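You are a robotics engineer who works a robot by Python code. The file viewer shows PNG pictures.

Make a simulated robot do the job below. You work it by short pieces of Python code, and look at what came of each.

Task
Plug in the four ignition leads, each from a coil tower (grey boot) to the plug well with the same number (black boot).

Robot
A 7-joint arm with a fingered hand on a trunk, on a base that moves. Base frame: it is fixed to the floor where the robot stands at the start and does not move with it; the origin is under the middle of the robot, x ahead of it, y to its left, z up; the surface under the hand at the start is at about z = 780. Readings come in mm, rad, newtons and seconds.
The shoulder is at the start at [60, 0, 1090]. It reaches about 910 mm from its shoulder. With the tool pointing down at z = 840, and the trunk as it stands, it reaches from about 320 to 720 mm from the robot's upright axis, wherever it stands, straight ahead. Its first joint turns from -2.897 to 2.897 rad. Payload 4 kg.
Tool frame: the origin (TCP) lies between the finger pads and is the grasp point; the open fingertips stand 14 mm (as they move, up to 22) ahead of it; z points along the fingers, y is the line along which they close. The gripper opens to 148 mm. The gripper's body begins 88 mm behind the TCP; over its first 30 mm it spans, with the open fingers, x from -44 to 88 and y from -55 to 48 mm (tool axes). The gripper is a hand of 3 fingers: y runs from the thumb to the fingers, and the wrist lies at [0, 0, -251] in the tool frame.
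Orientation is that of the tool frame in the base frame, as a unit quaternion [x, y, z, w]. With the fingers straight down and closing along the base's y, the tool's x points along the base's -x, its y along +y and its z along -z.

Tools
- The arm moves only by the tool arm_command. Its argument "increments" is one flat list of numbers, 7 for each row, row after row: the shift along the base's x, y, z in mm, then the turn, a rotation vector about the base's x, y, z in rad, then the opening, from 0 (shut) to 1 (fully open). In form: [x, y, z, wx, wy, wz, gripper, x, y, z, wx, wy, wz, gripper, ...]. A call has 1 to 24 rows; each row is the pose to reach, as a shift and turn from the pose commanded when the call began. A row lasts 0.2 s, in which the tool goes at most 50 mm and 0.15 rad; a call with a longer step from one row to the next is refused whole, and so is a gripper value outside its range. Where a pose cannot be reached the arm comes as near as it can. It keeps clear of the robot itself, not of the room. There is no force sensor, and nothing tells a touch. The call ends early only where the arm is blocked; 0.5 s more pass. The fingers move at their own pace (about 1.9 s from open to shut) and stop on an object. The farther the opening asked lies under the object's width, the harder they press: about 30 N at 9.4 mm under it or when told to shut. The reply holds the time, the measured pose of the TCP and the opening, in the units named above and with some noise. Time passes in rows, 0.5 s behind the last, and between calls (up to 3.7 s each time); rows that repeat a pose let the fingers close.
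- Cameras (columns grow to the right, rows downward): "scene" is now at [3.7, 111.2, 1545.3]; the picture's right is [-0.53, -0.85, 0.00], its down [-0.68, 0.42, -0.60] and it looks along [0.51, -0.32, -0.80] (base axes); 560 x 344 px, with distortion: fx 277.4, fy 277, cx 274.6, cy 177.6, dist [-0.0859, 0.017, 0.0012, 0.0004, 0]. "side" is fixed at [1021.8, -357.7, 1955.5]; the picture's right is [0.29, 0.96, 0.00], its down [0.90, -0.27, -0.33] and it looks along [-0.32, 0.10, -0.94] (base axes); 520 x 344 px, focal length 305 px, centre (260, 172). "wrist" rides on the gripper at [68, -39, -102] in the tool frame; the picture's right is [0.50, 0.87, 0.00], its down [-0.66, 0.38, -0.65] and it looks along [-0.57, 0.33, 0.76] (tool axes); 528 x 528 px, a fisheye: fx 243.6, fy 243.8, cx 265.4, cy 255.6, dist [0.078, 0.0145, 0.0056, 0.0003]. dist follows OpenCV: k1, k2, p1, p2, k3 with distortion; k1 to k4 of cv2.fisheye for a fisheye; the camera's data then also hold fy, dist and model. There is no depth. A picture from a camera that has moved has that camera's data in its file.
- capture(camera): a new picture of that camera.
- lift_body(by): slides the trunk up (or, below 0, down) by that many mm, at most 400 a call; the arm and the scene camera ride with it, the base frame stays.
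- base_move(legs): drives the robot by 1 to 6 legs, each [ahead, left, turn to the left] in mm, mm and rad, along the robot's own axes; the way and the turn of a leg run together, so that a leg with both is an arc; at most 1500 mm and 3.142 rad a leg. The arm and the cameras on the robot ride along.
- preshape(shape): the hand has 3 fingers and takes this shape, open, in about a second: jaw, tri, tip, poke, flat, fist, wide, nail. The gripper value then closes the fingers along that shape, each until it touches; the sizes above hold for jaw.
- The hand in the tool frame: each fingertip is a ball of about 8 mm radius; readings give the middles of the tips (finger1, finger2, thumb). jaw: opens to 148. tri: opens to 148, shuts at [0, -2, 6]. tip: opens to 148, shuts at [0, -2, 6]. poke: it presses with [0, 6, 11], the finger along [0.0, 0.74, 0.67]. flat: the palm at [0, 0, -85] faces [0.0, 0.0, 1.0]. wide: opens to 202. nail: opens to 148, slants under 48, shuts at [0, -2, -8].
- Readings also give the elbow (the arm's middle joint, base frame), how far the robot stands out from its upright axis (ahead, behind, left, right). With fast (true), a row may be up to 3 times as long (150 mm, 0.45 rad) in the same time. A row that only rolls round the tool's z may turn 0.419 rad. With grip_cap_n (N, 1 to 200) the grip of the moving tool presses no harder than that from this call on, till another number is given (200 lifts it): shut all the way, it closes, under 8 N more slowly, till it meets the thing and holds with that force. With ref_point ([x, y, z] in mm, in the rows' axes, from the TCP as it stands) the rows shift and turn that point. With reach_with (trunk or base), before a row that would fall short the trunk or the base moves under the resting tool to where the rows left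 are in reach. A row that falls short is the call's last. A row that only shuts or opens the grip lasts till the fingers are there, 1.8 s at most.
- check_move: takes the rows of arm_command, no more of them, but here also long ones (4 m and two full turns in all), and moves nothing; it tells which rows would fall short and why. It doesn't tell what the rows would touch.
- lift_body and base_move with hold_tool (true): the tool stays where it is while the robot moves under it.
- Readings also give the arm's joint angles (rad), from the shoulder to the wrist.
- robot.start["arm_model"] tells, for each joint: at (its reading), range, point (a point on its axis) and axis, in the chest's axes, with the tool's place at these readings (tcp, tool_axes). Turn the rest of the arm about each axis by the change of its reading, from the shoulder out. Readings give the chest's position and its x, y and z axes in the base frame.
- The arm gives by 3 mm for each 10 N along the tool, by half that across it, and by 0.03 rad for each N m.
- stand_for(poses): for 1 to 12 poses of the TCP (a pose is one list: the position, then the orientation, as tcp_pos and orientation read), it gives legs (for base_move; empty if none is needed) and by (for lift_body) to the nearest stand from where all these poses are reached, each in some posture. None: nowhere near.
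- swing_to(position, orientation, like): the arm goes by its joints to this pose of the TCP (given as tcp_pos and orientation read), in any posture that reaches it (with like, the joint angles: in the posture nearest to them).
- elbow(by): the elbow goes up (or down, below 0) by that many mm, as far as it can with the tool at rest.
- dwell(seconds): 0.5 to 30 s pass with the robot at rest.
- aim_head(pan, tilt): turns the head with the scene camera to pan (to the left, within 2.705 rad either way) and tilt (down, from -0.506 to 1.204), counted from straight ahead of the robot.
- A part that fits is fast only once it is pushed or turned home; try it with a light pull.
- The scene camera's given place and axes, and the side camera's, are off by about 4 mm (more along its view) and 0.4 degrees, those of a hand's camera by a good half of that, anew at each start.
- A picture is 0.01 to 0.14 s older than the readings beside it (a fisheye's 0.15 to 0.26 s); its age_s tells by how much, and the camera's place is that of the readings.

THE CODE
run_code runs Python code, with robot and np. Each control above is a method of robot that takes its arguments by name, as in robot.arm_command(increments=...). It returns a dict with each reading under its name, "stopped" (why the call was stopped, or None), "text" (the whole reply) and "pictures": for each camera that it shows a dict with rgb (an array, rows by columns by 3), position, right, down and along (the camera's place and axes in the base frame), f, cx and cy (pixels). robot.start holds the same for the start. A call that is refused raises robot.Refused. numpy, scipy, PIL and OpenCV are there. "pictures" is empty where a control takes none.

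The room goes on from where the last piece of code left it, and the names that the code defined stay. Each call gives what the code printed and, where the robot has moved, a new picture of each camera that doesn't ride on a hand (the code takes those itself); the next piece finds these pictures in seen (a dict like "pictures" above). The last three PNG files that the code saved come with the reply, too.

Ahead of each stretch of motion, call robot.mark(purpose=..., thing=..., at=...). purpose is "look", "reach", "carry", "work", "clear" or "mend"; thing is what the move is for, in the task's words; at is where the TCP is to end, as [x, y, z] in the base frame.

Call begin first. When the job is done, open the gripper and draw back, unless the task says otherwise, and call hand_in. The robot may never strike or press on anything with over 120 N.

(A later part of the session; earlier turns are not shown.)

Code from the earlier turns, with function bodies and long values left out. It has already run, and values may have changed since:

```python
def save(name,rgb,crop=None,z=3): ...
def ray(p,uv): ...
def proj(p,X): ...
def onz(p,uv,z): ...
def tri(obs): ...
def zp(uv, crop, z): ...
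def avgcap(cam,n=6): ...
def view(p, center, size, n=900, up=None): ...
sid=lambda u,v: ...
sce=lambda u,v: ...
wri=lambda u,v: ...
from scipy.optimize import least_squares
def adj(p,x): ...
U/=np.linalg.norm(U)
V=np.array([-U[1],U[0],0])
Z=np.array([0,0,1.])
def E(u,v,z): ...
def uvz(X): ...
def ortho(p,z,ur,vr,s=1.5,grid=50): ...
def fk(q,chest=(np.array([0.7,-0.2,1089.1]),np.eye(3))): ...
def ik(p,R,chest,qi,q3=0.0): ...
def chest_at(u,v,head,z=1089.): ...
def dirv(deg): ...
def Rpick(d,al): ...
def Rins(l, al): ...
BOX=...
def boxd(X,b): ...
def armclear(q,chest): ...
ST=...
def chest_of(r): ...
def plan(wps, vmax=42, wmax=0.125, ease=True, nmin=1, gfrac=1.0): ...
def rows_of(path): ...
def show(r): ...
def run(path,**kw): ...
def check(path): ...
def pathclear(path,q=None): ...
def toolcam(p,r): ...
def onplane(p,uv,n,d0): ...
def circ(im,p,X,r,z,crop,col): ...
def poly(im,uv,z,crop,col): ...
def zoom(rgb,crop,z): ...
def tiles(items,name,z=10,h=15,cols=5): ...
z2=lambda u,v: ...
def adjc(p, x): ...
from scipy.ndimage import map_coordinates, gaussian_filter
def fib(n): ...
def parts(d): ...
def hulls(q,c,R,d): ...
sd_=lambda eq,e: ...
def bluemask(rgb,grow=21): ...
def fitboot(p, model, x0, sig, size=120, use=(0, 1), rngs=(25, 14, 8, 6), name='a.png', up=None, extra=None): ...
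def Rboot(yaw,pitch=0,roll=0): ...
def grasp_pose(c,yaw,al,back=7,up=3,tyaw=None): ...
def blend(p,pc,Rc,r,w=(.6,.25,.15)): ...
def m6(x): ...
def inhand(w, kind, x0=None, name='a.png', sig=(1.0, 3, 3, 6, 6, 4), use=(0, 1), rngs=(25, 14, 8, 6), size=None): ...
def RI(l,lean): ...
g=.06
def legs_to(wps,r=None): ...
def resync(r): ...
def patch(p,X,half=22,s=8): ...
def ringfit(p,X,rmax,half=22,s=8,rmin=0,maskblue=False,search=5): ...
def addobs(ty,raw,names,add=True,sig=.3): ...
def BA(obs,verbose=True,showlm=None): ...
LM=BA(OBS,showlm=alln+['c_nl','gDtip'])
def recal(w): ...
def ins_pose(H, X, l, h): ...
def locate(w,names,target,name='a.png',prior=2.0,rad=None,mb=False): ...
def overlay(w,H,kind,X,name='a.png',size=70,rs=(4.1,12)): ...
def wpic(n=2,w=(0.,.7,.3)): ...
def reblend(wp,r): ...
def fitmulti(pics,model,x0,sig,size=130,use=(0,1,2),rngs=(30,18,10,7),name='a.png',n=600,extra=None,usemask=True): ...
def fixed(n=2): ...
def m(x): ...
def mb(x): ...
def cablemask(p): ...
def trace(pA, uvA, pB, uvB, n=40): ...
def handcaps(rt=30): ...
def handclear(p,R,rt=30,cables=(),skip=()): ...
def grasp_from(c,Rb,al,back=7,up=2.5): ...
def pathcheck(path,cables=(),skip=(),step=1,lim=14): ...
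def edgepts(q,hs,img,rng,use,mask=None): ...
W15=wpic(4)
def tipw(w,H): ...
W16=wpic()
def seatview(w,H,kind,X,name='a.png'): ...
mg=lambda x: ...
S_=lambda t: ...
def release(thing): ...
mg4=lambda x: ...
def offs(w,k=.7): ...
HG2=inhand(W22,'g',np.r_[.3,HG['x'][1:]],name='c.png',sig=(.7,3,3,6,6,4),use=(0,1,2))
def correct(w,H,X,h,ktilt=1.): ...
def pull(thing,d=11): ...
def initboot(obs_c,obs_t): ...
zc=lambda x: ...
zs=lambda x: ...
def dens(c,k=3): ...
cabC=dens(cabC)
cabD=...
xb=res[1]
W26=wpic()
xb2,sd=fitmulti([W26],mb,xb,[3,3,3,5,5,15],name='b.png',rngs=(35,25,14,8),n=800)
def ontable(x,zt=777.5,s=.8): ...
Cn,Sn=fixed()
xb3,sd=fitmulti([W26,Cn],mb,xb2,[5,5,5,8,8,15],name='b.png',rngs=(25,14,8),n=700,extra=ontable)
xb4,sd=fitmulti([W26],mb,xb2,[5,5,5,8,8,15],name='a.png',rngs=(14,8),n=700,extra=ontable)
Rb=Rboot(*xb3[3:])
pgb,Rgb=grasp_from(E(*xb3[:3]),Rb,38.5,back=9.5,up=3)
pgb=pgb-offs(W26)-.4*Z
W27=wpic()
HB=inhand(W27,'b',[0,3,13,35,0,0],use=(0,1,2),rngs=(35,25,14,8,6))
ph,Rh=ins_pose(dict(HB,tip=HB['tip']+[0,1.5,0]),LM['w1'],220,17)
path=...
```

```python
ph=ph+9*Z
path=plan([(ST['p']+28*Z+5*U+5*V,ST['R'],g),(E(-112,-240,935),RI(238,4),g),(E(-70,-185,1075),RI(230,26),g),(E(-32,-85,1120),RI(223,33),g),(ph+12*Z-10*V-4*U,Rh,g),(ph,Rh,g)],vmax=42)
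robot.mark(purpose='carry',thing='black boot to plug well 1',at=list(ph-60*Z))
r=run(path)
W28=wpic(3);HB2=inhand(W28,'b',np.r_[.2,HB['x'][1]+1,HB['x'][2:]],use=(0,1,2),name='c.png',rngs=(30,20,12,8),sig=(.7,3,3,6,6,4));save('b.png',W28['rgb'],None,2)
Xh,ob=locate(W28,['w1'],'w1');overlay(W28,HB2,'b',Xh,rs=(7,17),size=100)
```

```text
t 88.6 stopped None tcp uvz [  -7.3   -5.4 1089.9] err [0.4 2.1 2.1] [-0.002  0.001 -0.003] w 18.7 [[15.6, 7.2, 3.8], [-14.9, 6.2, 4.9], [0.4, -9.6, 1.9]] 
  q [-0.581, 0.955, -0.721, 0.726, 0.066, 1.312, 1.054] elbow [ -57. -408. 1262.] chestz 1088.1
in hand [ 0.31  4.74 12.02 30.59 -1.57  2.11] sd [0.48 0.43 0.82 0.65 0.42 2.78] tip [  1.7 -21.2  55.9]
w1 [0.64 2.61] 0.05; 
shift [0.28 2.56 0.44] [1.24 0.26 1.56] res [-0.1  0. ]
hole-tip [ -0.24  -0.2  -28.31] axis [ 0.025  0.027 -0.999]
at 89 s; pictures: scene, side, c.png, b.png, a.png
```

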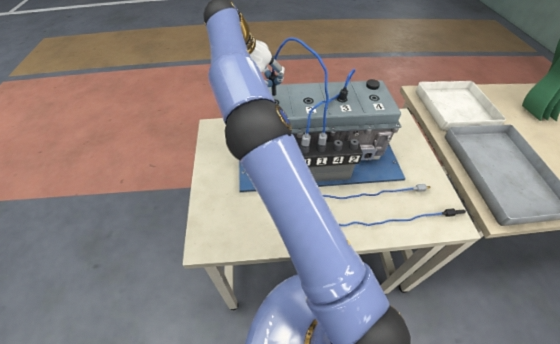

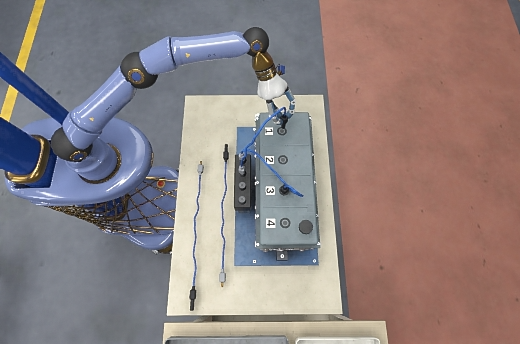

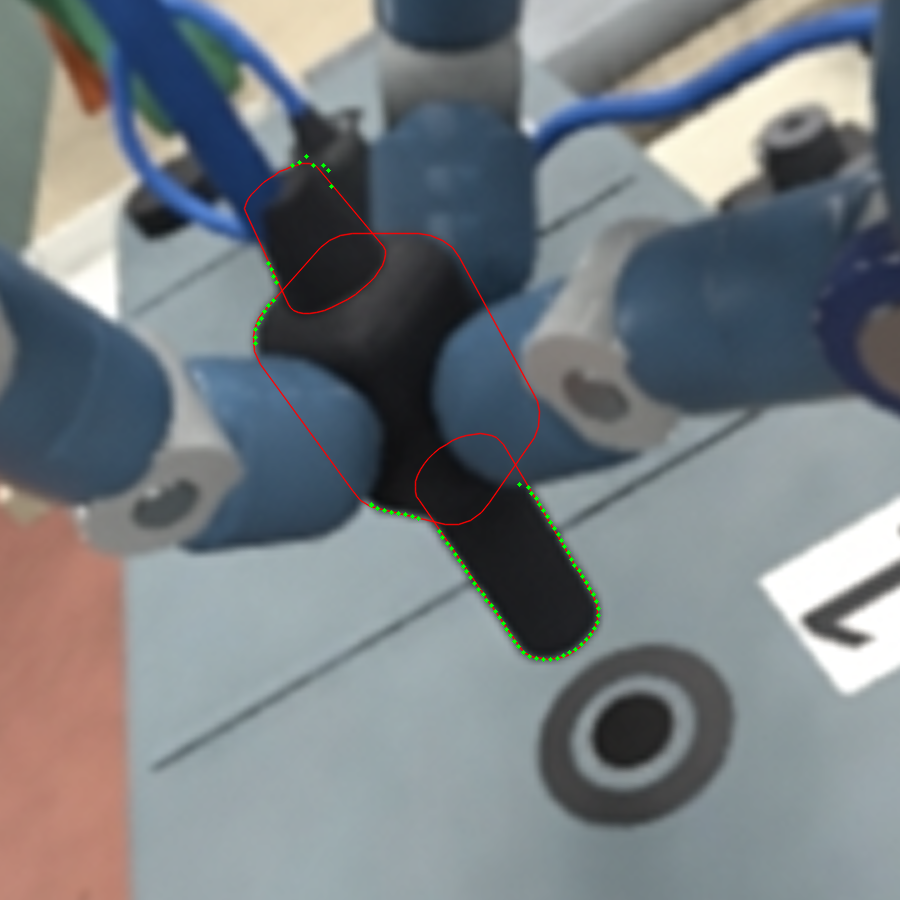

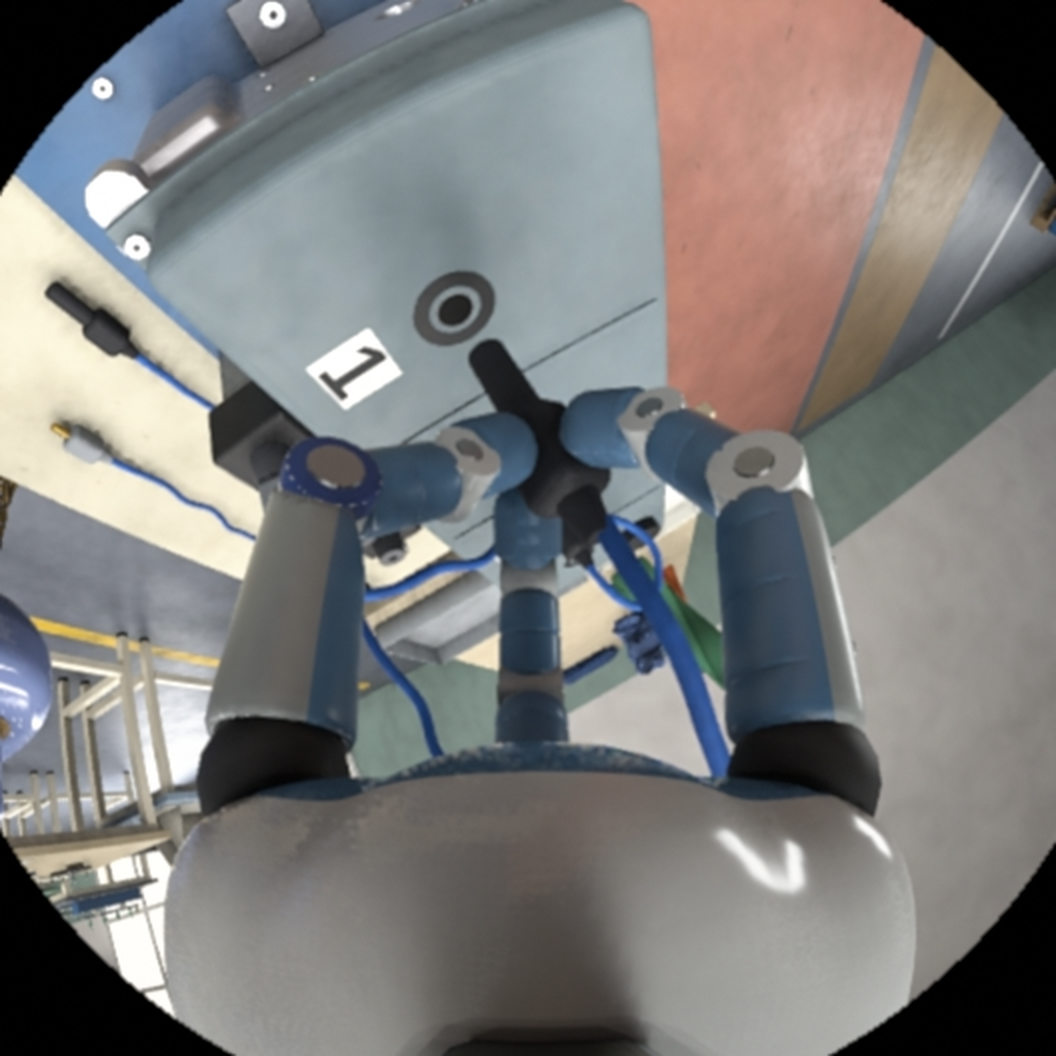

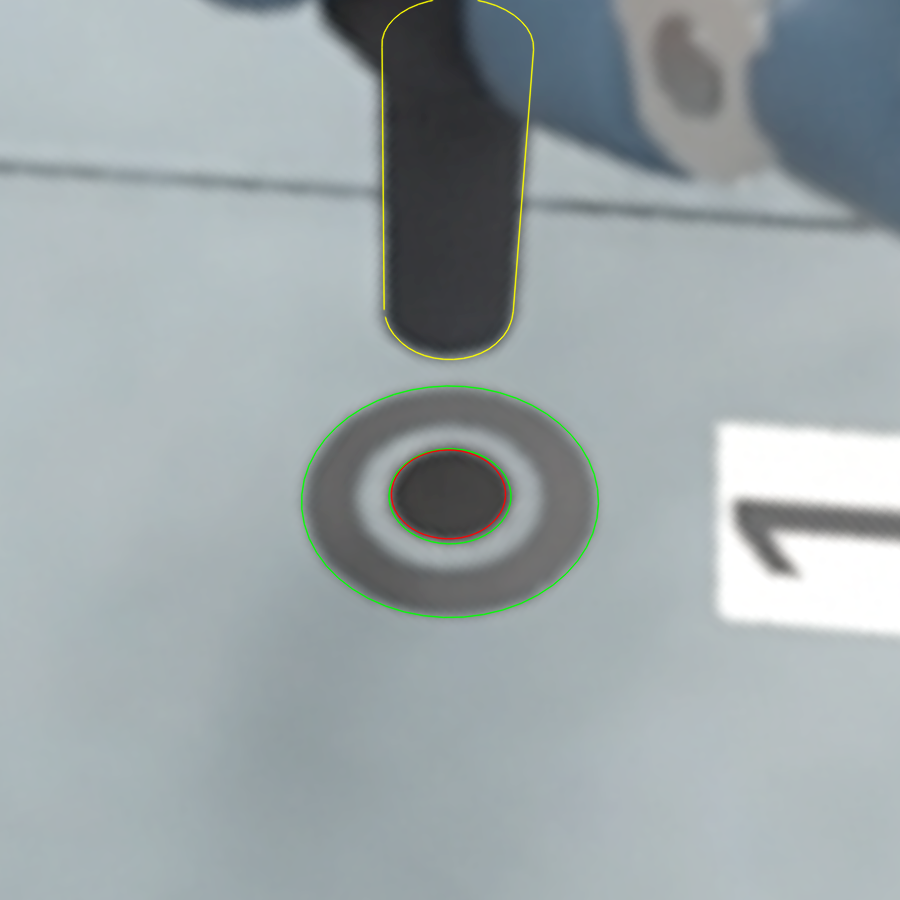

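```python
def ringedges(p,X,sector=None):
    an=np.linspace(0,2*np.pi,72,endpoint=False);rr=np.arange(8,21,.1);lum=p['rgb'].astype(float).mean(2);out=[]
    for a in an:
        uv=proj(p,X+rr[:,None]*(np.cos(a)*U+np.sin(a)*V));pr=gaussian_filter(map_coordinates(lum,[uv[:,1],uv[:,0]],order=3),3);d=np.gradient(pr)
        i=d[:55].argmin();j=55+d[55:].argmax();out.append((a,rr[i],rr[j],-d[i],d[j]))
    o=np.array(out);ok=(o[:,3]>.5*np.median(o[:,3]))&(o[:,4]>.5*np.median(o[:,4]));o=o[ok];m=(o[:,1]+o[:,2])/2
    A=np.c_[np.ones(len(o)),np.cos(o[:,0]),np.sin(o[:,0])];s=least_squares(lambda x:A@x-m,[13.8,0,0],loss='cauchy',f_scale=.1).x
    return s,len(o)
X15,_=locate(W15,['w1','w3','w4'],'w3')
print(ringedges(W15,X15),ringedges(W15,X15+LM['w4']-LM['w3']))
X16,_=locate(W16,['w1','w4'],'w3');print(ringedges(W16,X16+LM['w4']-LM['w3']))
print('now',ringedges(W28,Xh))
```

```text
w1 [ 1.05 -0.63] 0.06; w3 [0.95 0.52] 0.16; w4 [1.48 0.84] 0.03; 
shift [1.09 0.01 0.56] [0.11 0.25 0.29] res [ 0.1  0.6 -0.1 -0.2  0.1  0.1]
(array([13.62177967, -0.16548643, -0.06704794]), 62) (array([13.65325514,  0.09407128,  0.35205231]), 72)
w1 [ 2.22 -0.88] 0.08; w4 [ 0.97 -0.03] 0.03; 
shift [ 1.02 -0.06 -0.26] [0.44 0.33 0.42] res [ 0.1  0.2 -0.  -0.1]
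(array([13.64841886,  0.08022139,  0.23542927]), 72)
now (array([13.55867243, -0.02227033, -0.0066763 ]), 72)
at 89 s; pictures: a.png
```

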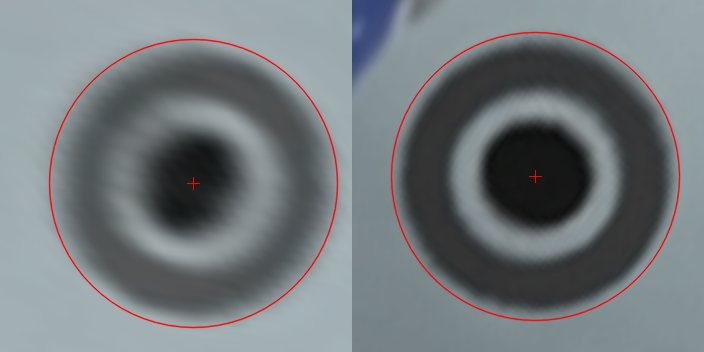

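```python
def bysize(w,X,k=.8):
    s,n=ringedges(w,X);X=X+s[1]*U+s[2]*V;o=w['position'];f=1+k*(13.635/s[0]-1);print('ring',s.round(2),n,'depth change',round((f-1)*np.linalg.norm(X-o),2));return o+(X-o)*f
Xw=bysize(W28,Xh)
p1,R1=correct(W28,HB2,Xw,3,.9)
robot.mark(purpose='work',thing='black boot into plug well 1',at=list(p1-38*Z))
r=run(plan([(p1,R1,g)],vmax=12))
W29=wpic(3);H=inhand(W29,'b',HB2['x'],name='c.png',sig=(.5,1,1,2,2,2),use=(0,),rngs=(10,8,6))
def masked_ring(w,X,H):
    s,n=ringedges(w,X);print(s.round(2),n);return X+s[1]*U+s[2]*V
Xw2=masked_ring(W29,masked_ring(W29,Xw,H),H);overlay(W29,HB2,'b',Xw2,rs=(7,17),size=70)
Cn,Sn=fixed();overlay(dict(Cn,t=W29['t'],R=W29['R']),HB2,'b',Xw2,name='b.png',rs=(7,17),size=110)
```

```text
ring [13.56 -0.02 -0.01] 72 depth change 0.88
t 89.9 stopped None tcp uvz [  -5.4   -4.9 1062.9] err [0.7 1.4 0.7] [ 0.005 -0.001 -0.003] w 18.6 [[15.6, 7.2, 3.8], [-14.9, 6.2, 4.9], [-0.4, -8.6, 3.2]] 
  q [-0.579, 0.963, -0.703, 0.78, 0.08, 1.264, 1.056] elbow [ -57. -405. 1259.] chestz 1088.1
in hand [ 0.26  4.6  11.95 30.43 -1.92  2.19] sd [0.34 0.42 0.74 1.92 1.44 1.84] tip [  1.97 -21.21  55.9 ]
[13.69  1.46 -2.15] 51
[13.68 -0.16 -0.16] 49
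hole-tip [ 0.8  -1.94 -1.82] axis [ 0.003  0.01  -1.   ]
hole-tip [ 0.8  -1.94 -1.82] axis [ 0.003  0.01  -1.   ]
at 90 s; pictures: scene, side, c.png, a.png, b.png
```

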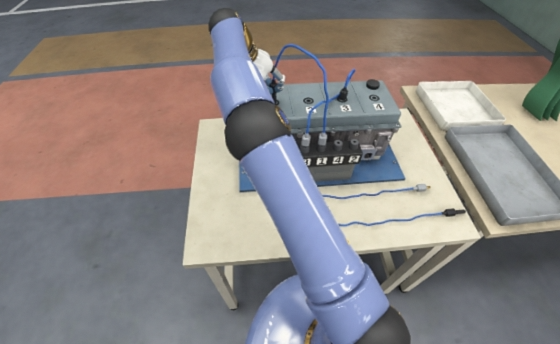

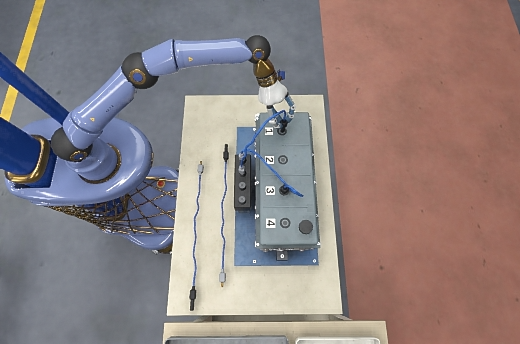

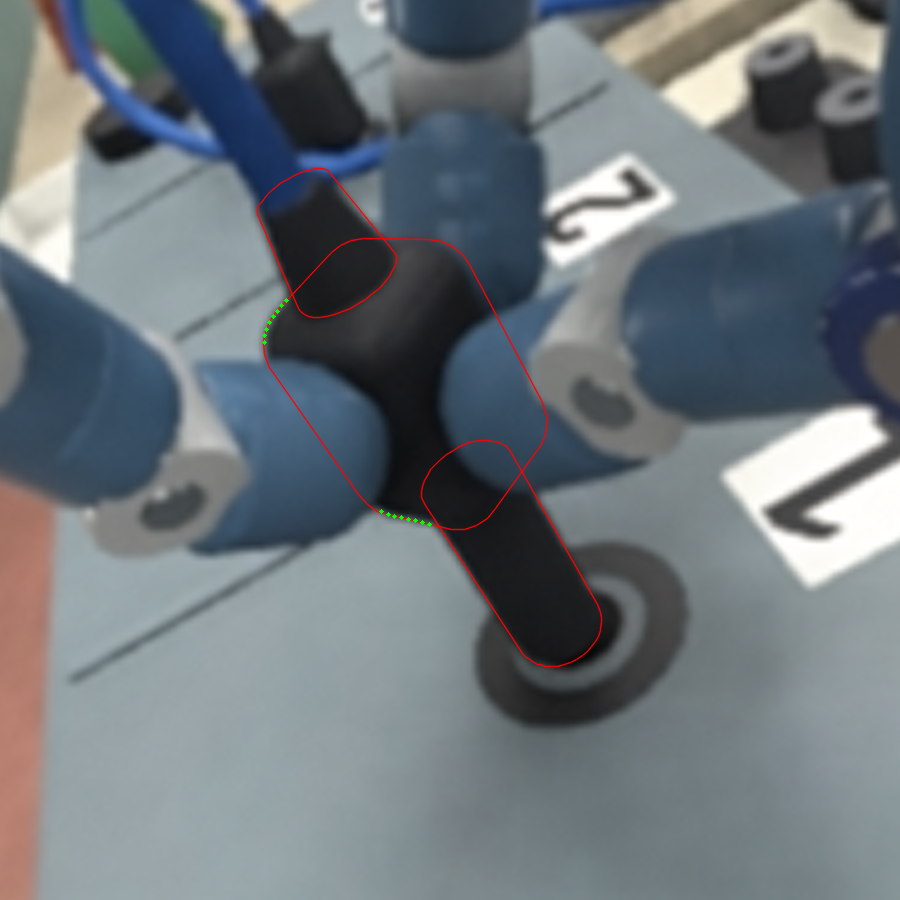

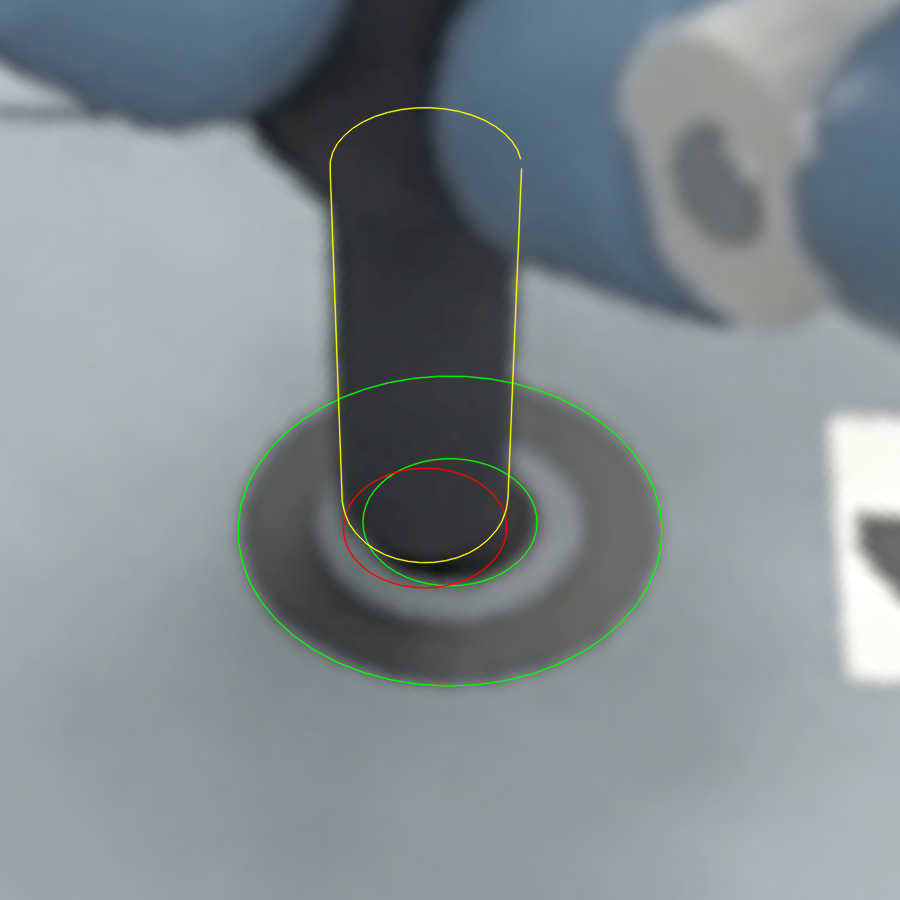

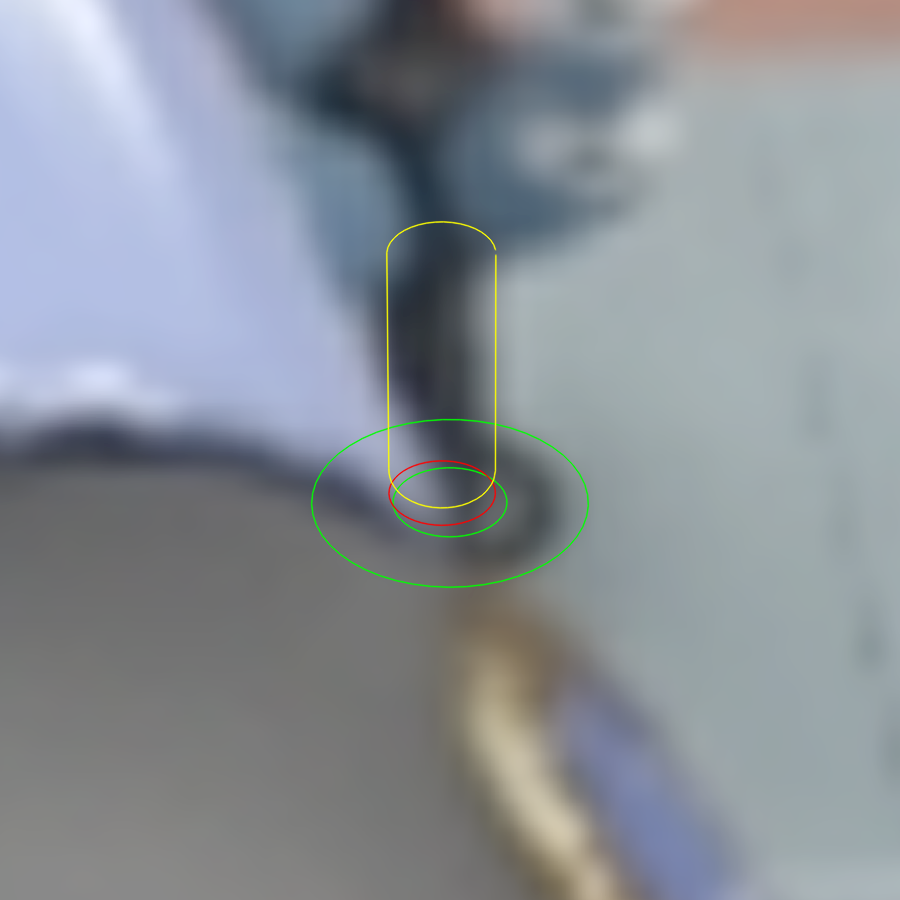

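```python
p2=ST['p']+.4*U-1.9*V
r=run([(p2-d*Z,ST['R'],g) for d in(0.3,3,7,11)])
W30=wpic();H=inhand(W30,'b',HB2['x'],name='c.png',sig=(.5,2,2,2,2,2),use=(0,),rngs=(20,10,8,6))
Xw3=masked_ring(W30,masked_ring(W30,Xw2,H),H);overlay(W30,HB2,'b',Xw3,rs=(7,17),size=70)
```

```text
t 91.0 stopped None tcp uvz [  -6.6   -7.6 1053.4] err [-0.8  0.5  2.2] [ 0.005 -0.001 -0.003] w 18.3 [[15.6, 7.2, 3.8], [-14.9, 6.2, 4.9], [-0.4, -8.6, 3.2]] 
  q [-0.595, 0.958, -0.703, 0.831, 0.079, 1.225, 1.063] elbow [ -59. -408. 1259.] chestz 1088.1
in hand [ 0.32  4.45 11.84 30.55 -2.04  2.2 ] sd [0.42 0.57 1.05 1.91 1.42 1.82] tip [  2.13 -21.46  55.73]
[13.25 -2.95 -0.46] 45
[13.56  0.27  0.02] 51
hole-tip [-0.61 -0.12  8.06] axis [ 0.003  0.01  -1.   ]
at 91 s; pictures: scene, side, c.png, a.png
```

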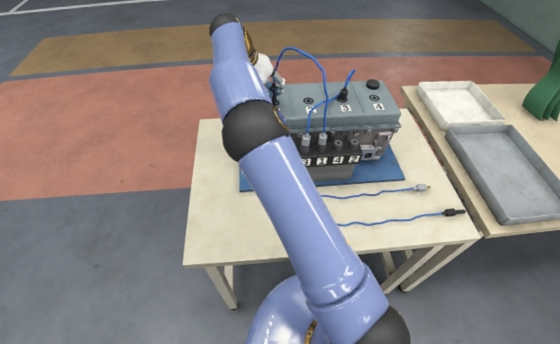

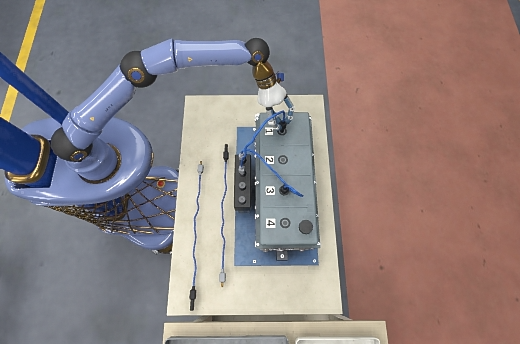

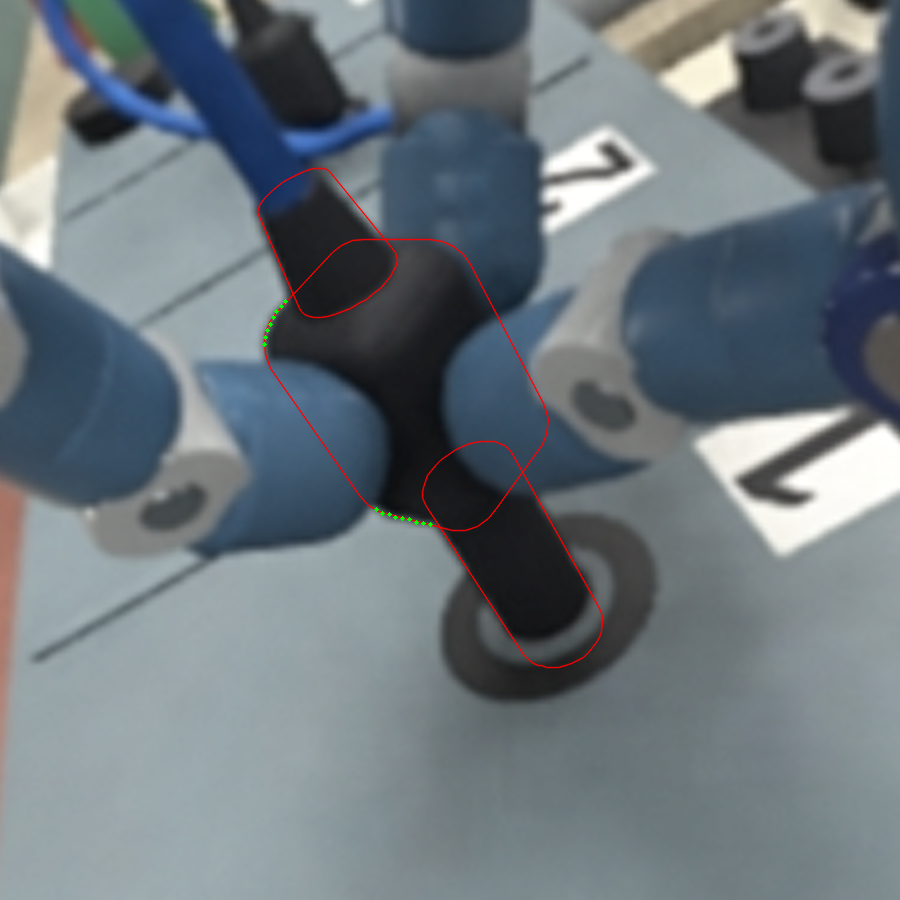

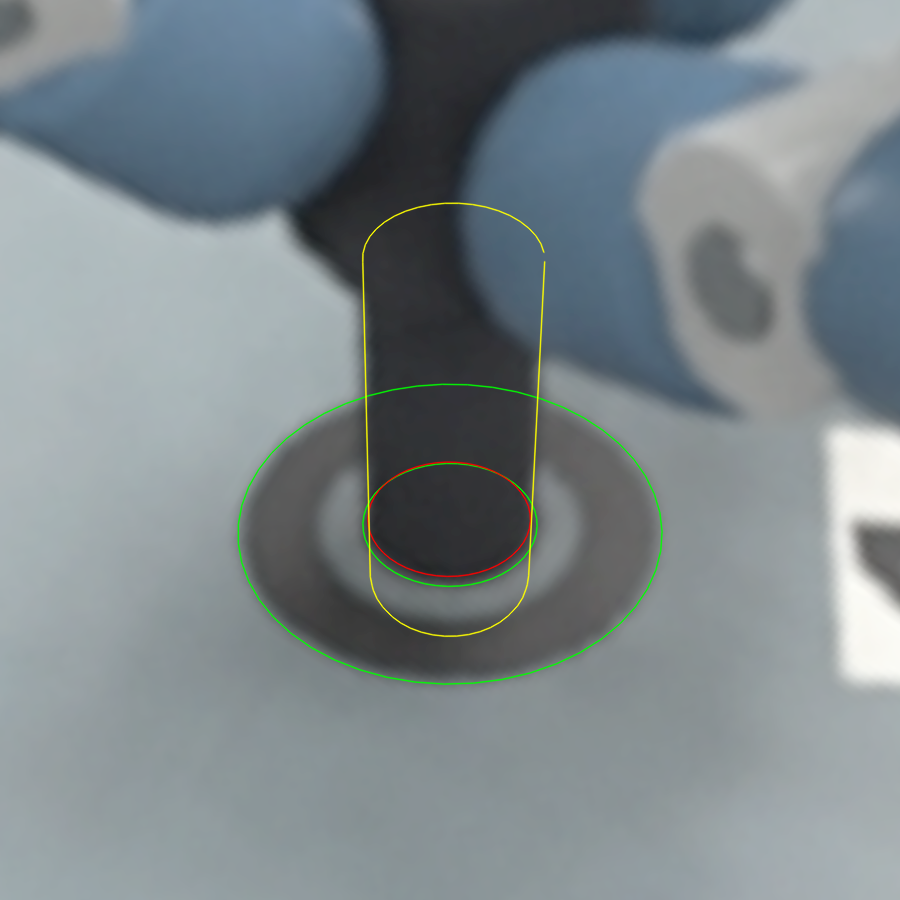

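```python
p3=ST['p'].copy()
r=run([(p3-d*Z,ST['R'],g) for d in(7,14,21,27,31,35)])
W31=wpic();H=inhand(W31,'b',HB2['x'],use=(0,2),name='c.png',rngs=(25,14,8,6),sig=(.7,3,3,2,2,3))
seatview(W31,H,'b',Xw3)
```

```text
t 92.7 stopped None tcp uvz [  -7.1   -8.2 1025.9] err [-1.4 -0.   9.7] [ 0.01  -0.008 -0.001] w 18.5 [[15.3, 9.4, 4.9], [-15.5, 7.2, 4.3], [0.6, -7.3, 0.9]] 
  q [-0.616, 0.972, -0.702, 0.902, 0.073, 1.148, 1.086] elbow [ -66. -410. 1254.] chestz 1088.7
in hand [ 0.22  7.08 12.44 30.69 -1.35  2.23] sd [0.48 0.6  1.01 1.71 0.98 2.53] tip [  1.42 -18.94  56.29]
front face - seat [2.16 0.7  0.39]
at 93 s; pictures: scene, side, c.png, a.png
```

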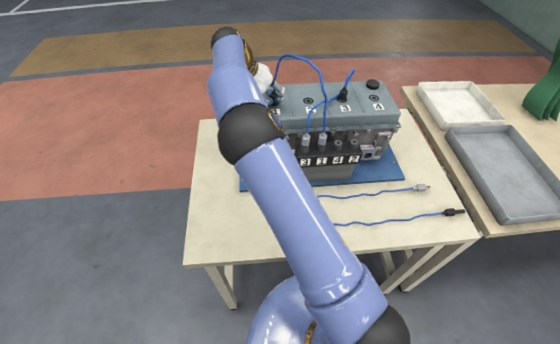

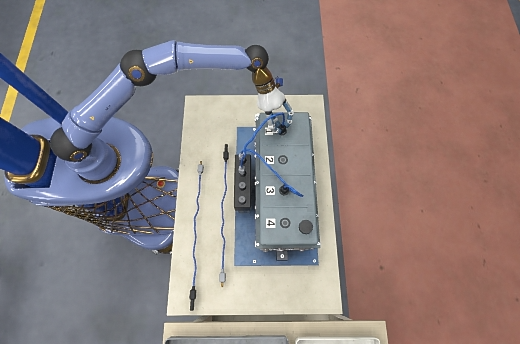

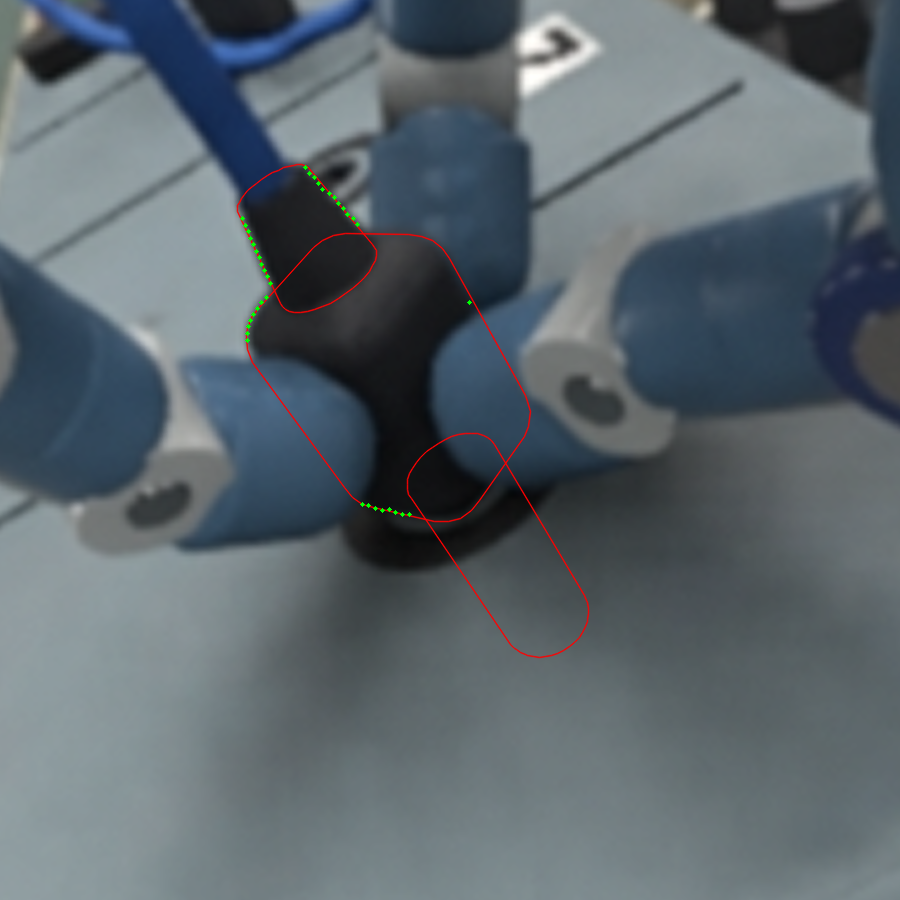

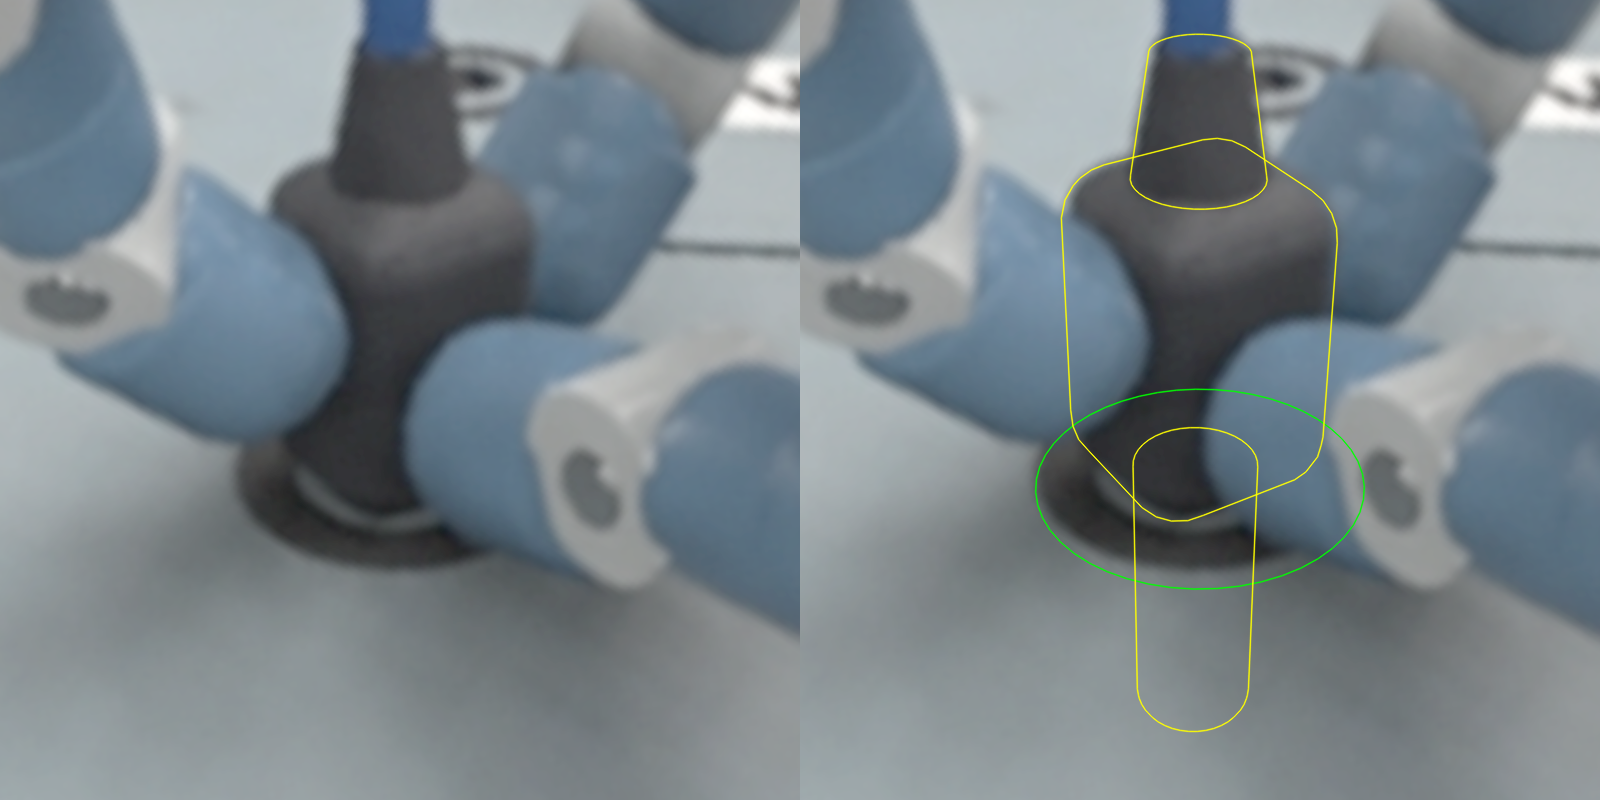

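```python
r=pull('the black boot in well 1',12.5)
W32=wpic();print(W32['dk']);H=inhand(W32,'b',HB2['x'],use=(0,2),name='c.png',rngs=(25,14,8,6),sig=(.7,3,3,2,2,3))
seatview(W32,H,'b',Xw3)
Cn,Sn=fixed();save('b.png',Cn['rgb'],(250,35,410,185),7);save('c.png',Sn['rgb'],(215,100,325,210),9)
```

```text
t 93.6 stopped None tcp uvz [  -6.5   -7.1 1029.3] err [-0.8  1.1  0.6] [-0.002  0.    -0.004] w 18.3 [[16.0, 7.6, 4.4], [-15.8, 4.9, 5.0], [0.3, -8.3, 1.9]] 
  q [-0.6, 0.976, -0.695, 0.874, 0.077, 1.178, 1.077] elbow [ -63. -408. 1255.] chestz 1088.8
(array([-0.20614885,  0.31347654, -1.10994079]), array([-0.0032168 ,  0.00147738, -0.00303319]))
in hand [ 0.3   5.28 12.6  30.46 -1.75  2.31] sd [0.49 0.6  1.03 1.68 1.02 2.58] tip [  1.85 -20.56  56.54]
front face - seat [1.48 0.79 2.07]
at 94 s; pictures: scene, side, a.png, b.png, c.png
```

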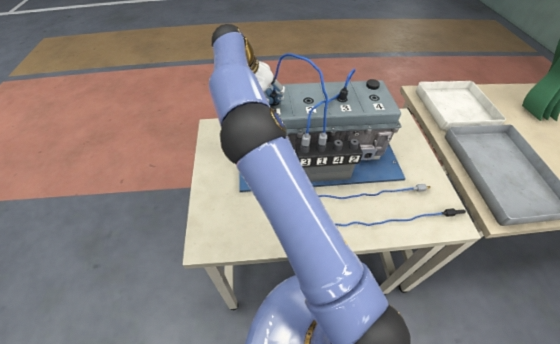

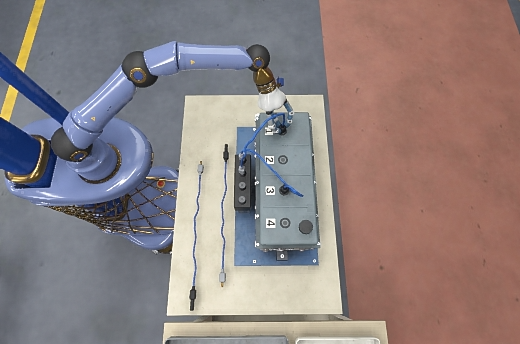

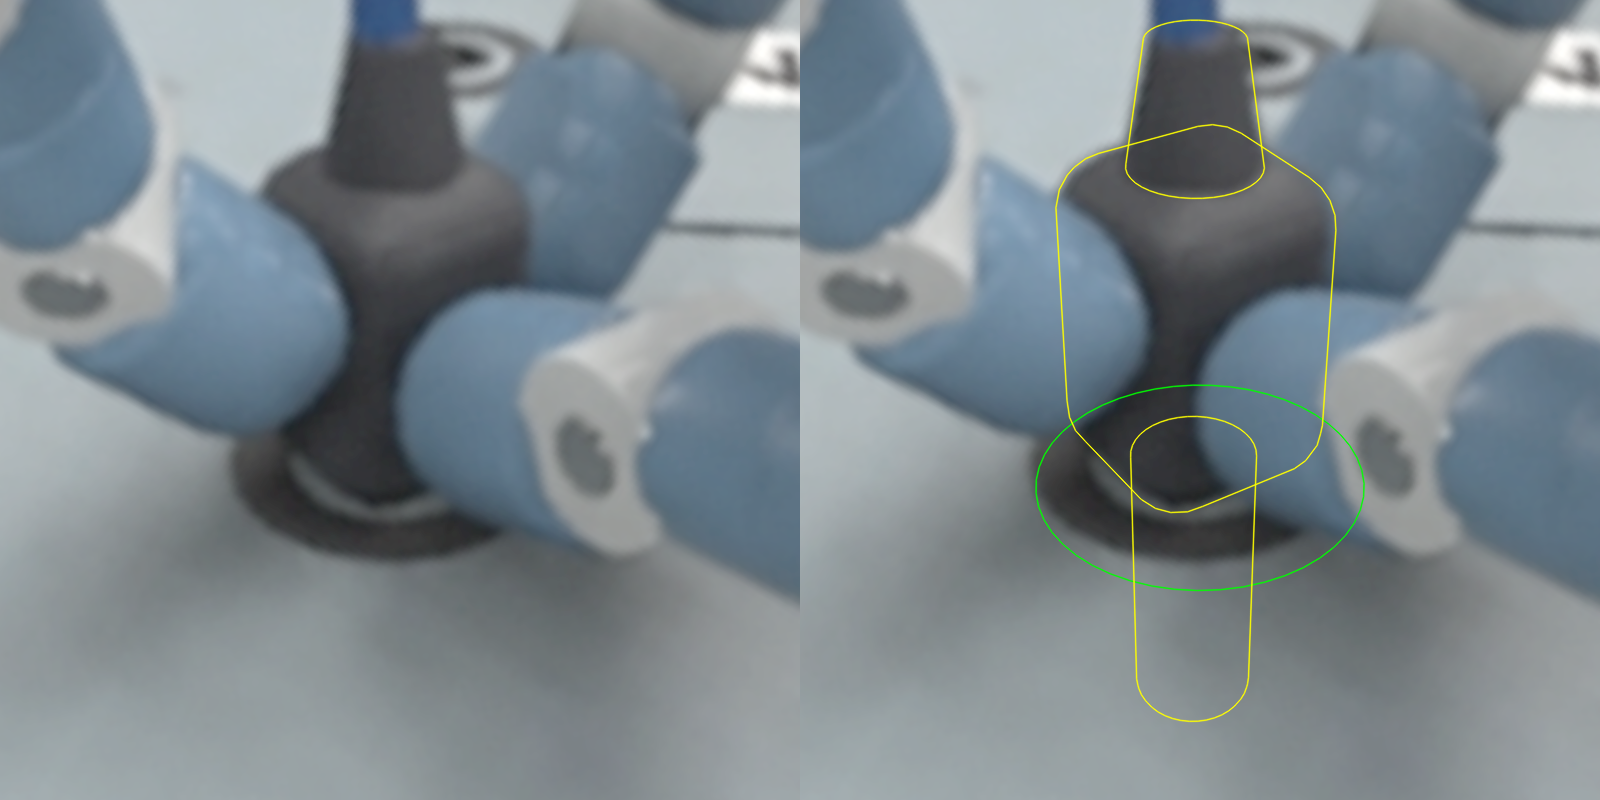

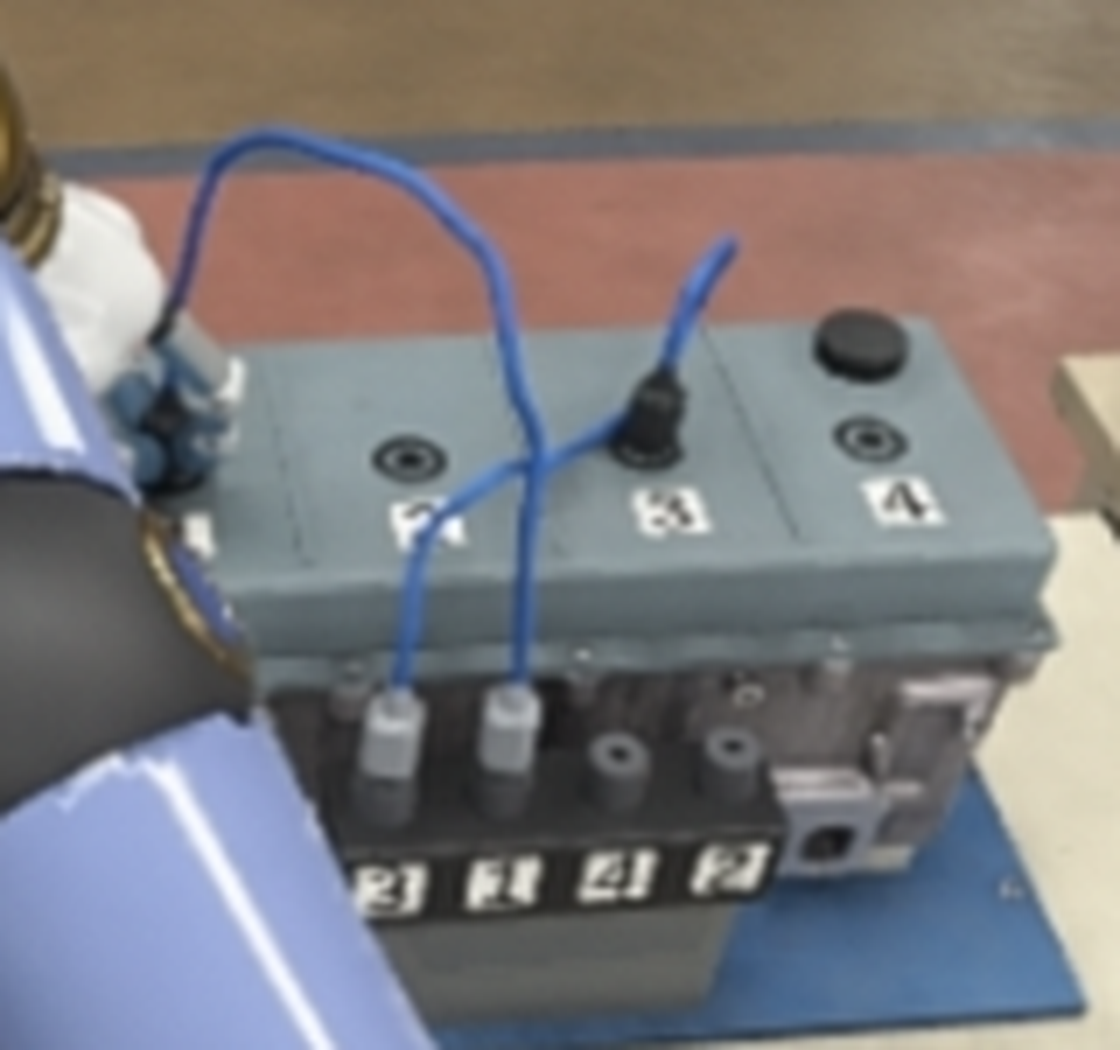

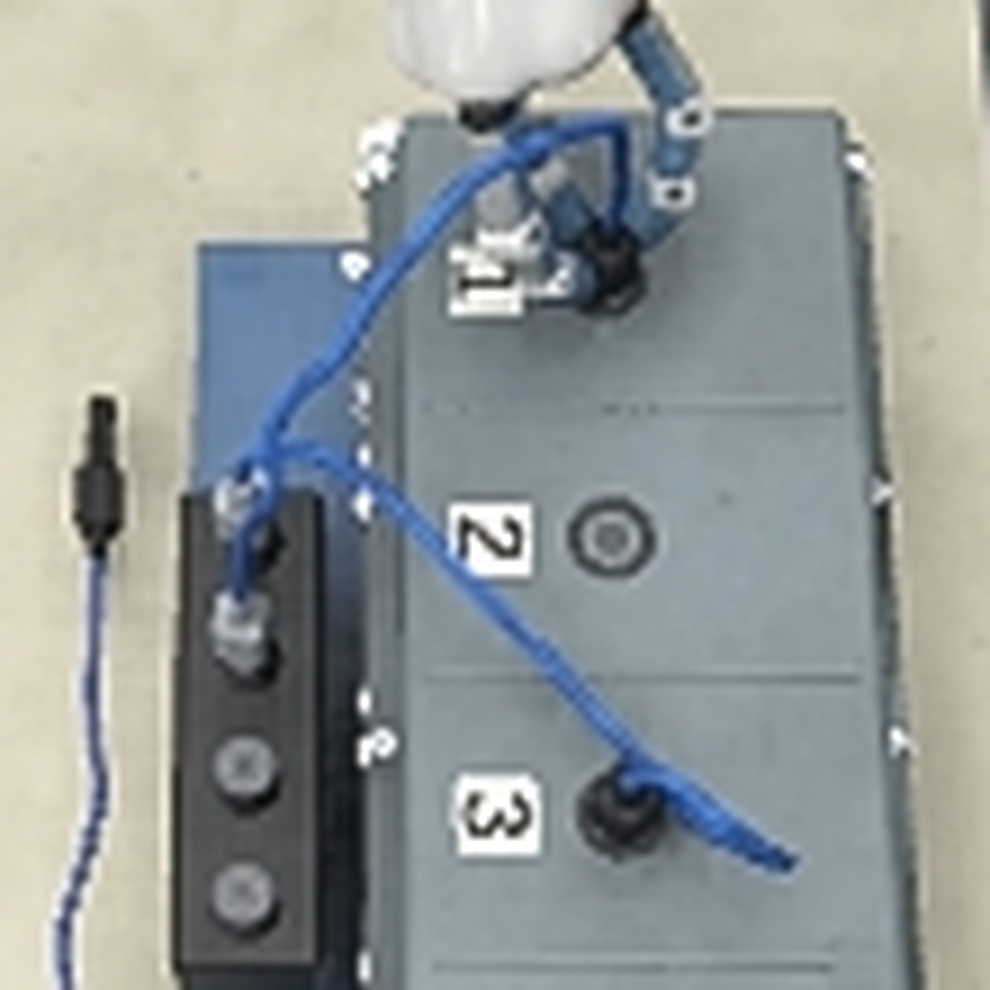

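```python
zc=lambda x:zp(x,(250,35),7);zs=lambda x:zp(x,(215,100),9)
ca=[zc(x) for x in[(517,690),(527,570),(538,455),(510,365),(492,262),(440,200),(405,175),(330,150),(275,135),(220,160),(197,230),(180,310),(168,390)]]
cb=[zs(x) for x in[(238,605),(245,540),(268,490),(272,430),(310,380),(340,352),(380,280),(440,205),(520,148),(600,125),(622,130),(620,190),(613,245)]]
cabC=trace(Cn,ca,Sn,cb);print(np.array([uvz(x) for x in cabC[::3]]).round(0),np.linalg.norm(np.diff(cabC,axis=0),axis=1).sum())
ca=[zc(x) for x in[(400,690),(410,620),(422,540),(460,500),(510,470),(555,457),(610,425)]]
cb=[zs(x) for x in[(240,478),(262,455),(310,452),(370,490),(440,550),(520,630),(580,700),(640,760)]]
d1=trace(Cn,ca,Sn,cb,20);print(np.array([uvz(x) for x in d1[::2]]).round(0))
Xl,e=tri([(Cn,zc((733,243))),(Sn,zs((785,858)))]);print(uvz(Xl),e)
cabD=dens(np.vstack([d1,[E(*x) for x in[(225,35,1025),(258,62,1055),(250,50,1100),(225,15,1095),(216,-1,1047)]]]),3);cabC=dens(cabC)
BOX['w1']=([-10,-12,1000],[12,10,1047])
ch=chest_of(ST['r'])
for tg,H,h,ls in(('w2',HB2,-34,range(180,361,15)),('w4',HB2,-34,range(240,331,15)),('t3',HG2,-17,range(225,361,15))):
  for l in ls:
    p,R=ins_pose(H,LM[tg],l,h);hc=handclear(p,R,18,[cabC,cabD],skip=('cover',tg) if tg[0]=='w' else (tg,))
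    print(tg,l,'reach',int(np.linalg.norm(p-251*R[:,2]-(ch[0]+60*ch[1][:,0]))),{k:v for k,v in hc.items() if v[0]<15})
```

```text
[[ 131. -141.  992.]
 [ 128. -137. 1030.]
 [ 128. -133. 1064.]
 [ 128. -125. 1093.]
 [ 117. -122. 1124.]
 [ 110. -109. 1147.]
 [ 103.  -95. 1167.]
 [  84.  -82. 1181.]
 [  63.  -63. 1183.]
 [  40.  -35. 1177.]
 [  19.   -7. 1151.]
 [  11.   -3. 1117.]
 [   5.    0. 1081.]
 [   1.    3. 1043.]] 436.46756161980943
[[  82. -141.  996.]
 [  83. -137. 1013.]
 [  85. -131. 1029.]
 [  88. -119. 1038.]
 [  94. -103. 1043.]
 [ 108.  -87. 1044.]
 [ 126.  -65. 1038.]
 [ 147.  -42. 1027.]
 [ 170.  -21. 1016.]
 [ 191.   -1. 1010.]]
[ 252.85980558   46.19552234 1076.36850712] [0.9, 0.9]
w2 180 reach 695 {'w1': (6, 'th'), 0: (-36, 'palm')}
w2 195 reach 660 {'w1': (11, 'th'), 0: (-33, 'palm')}
w2 210 reach 625 {0: (-22, 'wrist')}
w2 225 reach 594 {0: (-18, 'wrist')}
w2 240 reach 569 {0: (-19, 'wrist')}
w2 255 reach 552 {0: (-26, 'wrist'), 1: (8, 'th')}
w2 270 reach 547 {0: (-37, 'wrist'), 1: (-9, 'th')}
w2 285 reach 552 {0: (-18, 'palm'), 1: (-5, 'th')}
w2 300 reach 568 {0: (-5, 'cam'), 1: (-7, 'th')}
w2 315 reach 593 {0: (-15, 'cam'), 1: (-11, 'th')}
w2 330 reach 624 {0: (13, 'cam'), 1: (-8, 'th')}
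w2 345 reach 658 {'w3': (11, 'th'), 1: (-1, 'th')}
w2 360 reach 693 {'w3': (6, 'th'), 1: (7, 'th')}
w4 240 reach 590 {}
w4 255 reach 586 {}
w4 270 reach 593 {}
w4 285 reach 611 {}
w4 300 reach 637 {}
w4 315 reach 668 {}
w4 330 reach 703 {}
t3 225 reach 415 {'eng': (13, 'f1'), 't2': (4, 'f1'), 0: (-11, 'f1')}
t3 240 reach 389 {'t2': (-3, 'f1'), 0: (-10, 'f1')}
t3 255 reach 377 {'t2': (-5, 'f1'), 0: (-10, 'f1')}
t3 270 reach 381 {'t2': (-4, 'f1'), 0: (1, 'f1')}
t3 285 reach 399 {'t2': (-1, 'f1'), 0: (10, 'f1')}
t3 300 reach 429 {'t2': (6, 'f1')}
t3 315 reach 467 {'eng': (12, 'f2'), 't2': (13, 'f1'), 't4': (12, 'th')}
t3 330 reach 509 {'eng': (8, 'f2'), 't4': (4, 'th')}
t3 345 reach 551 {'eng': (6, 'f2'), 'cover': (11, 'f2'), 't4': (1, 'th')}
t3 360 reach 591 {'eng': (5, 'f2'), 'cover': (8, 'f2'), 't4': (0, 'th')}
at 94 s; pictures: none, as the robot has not moved
```

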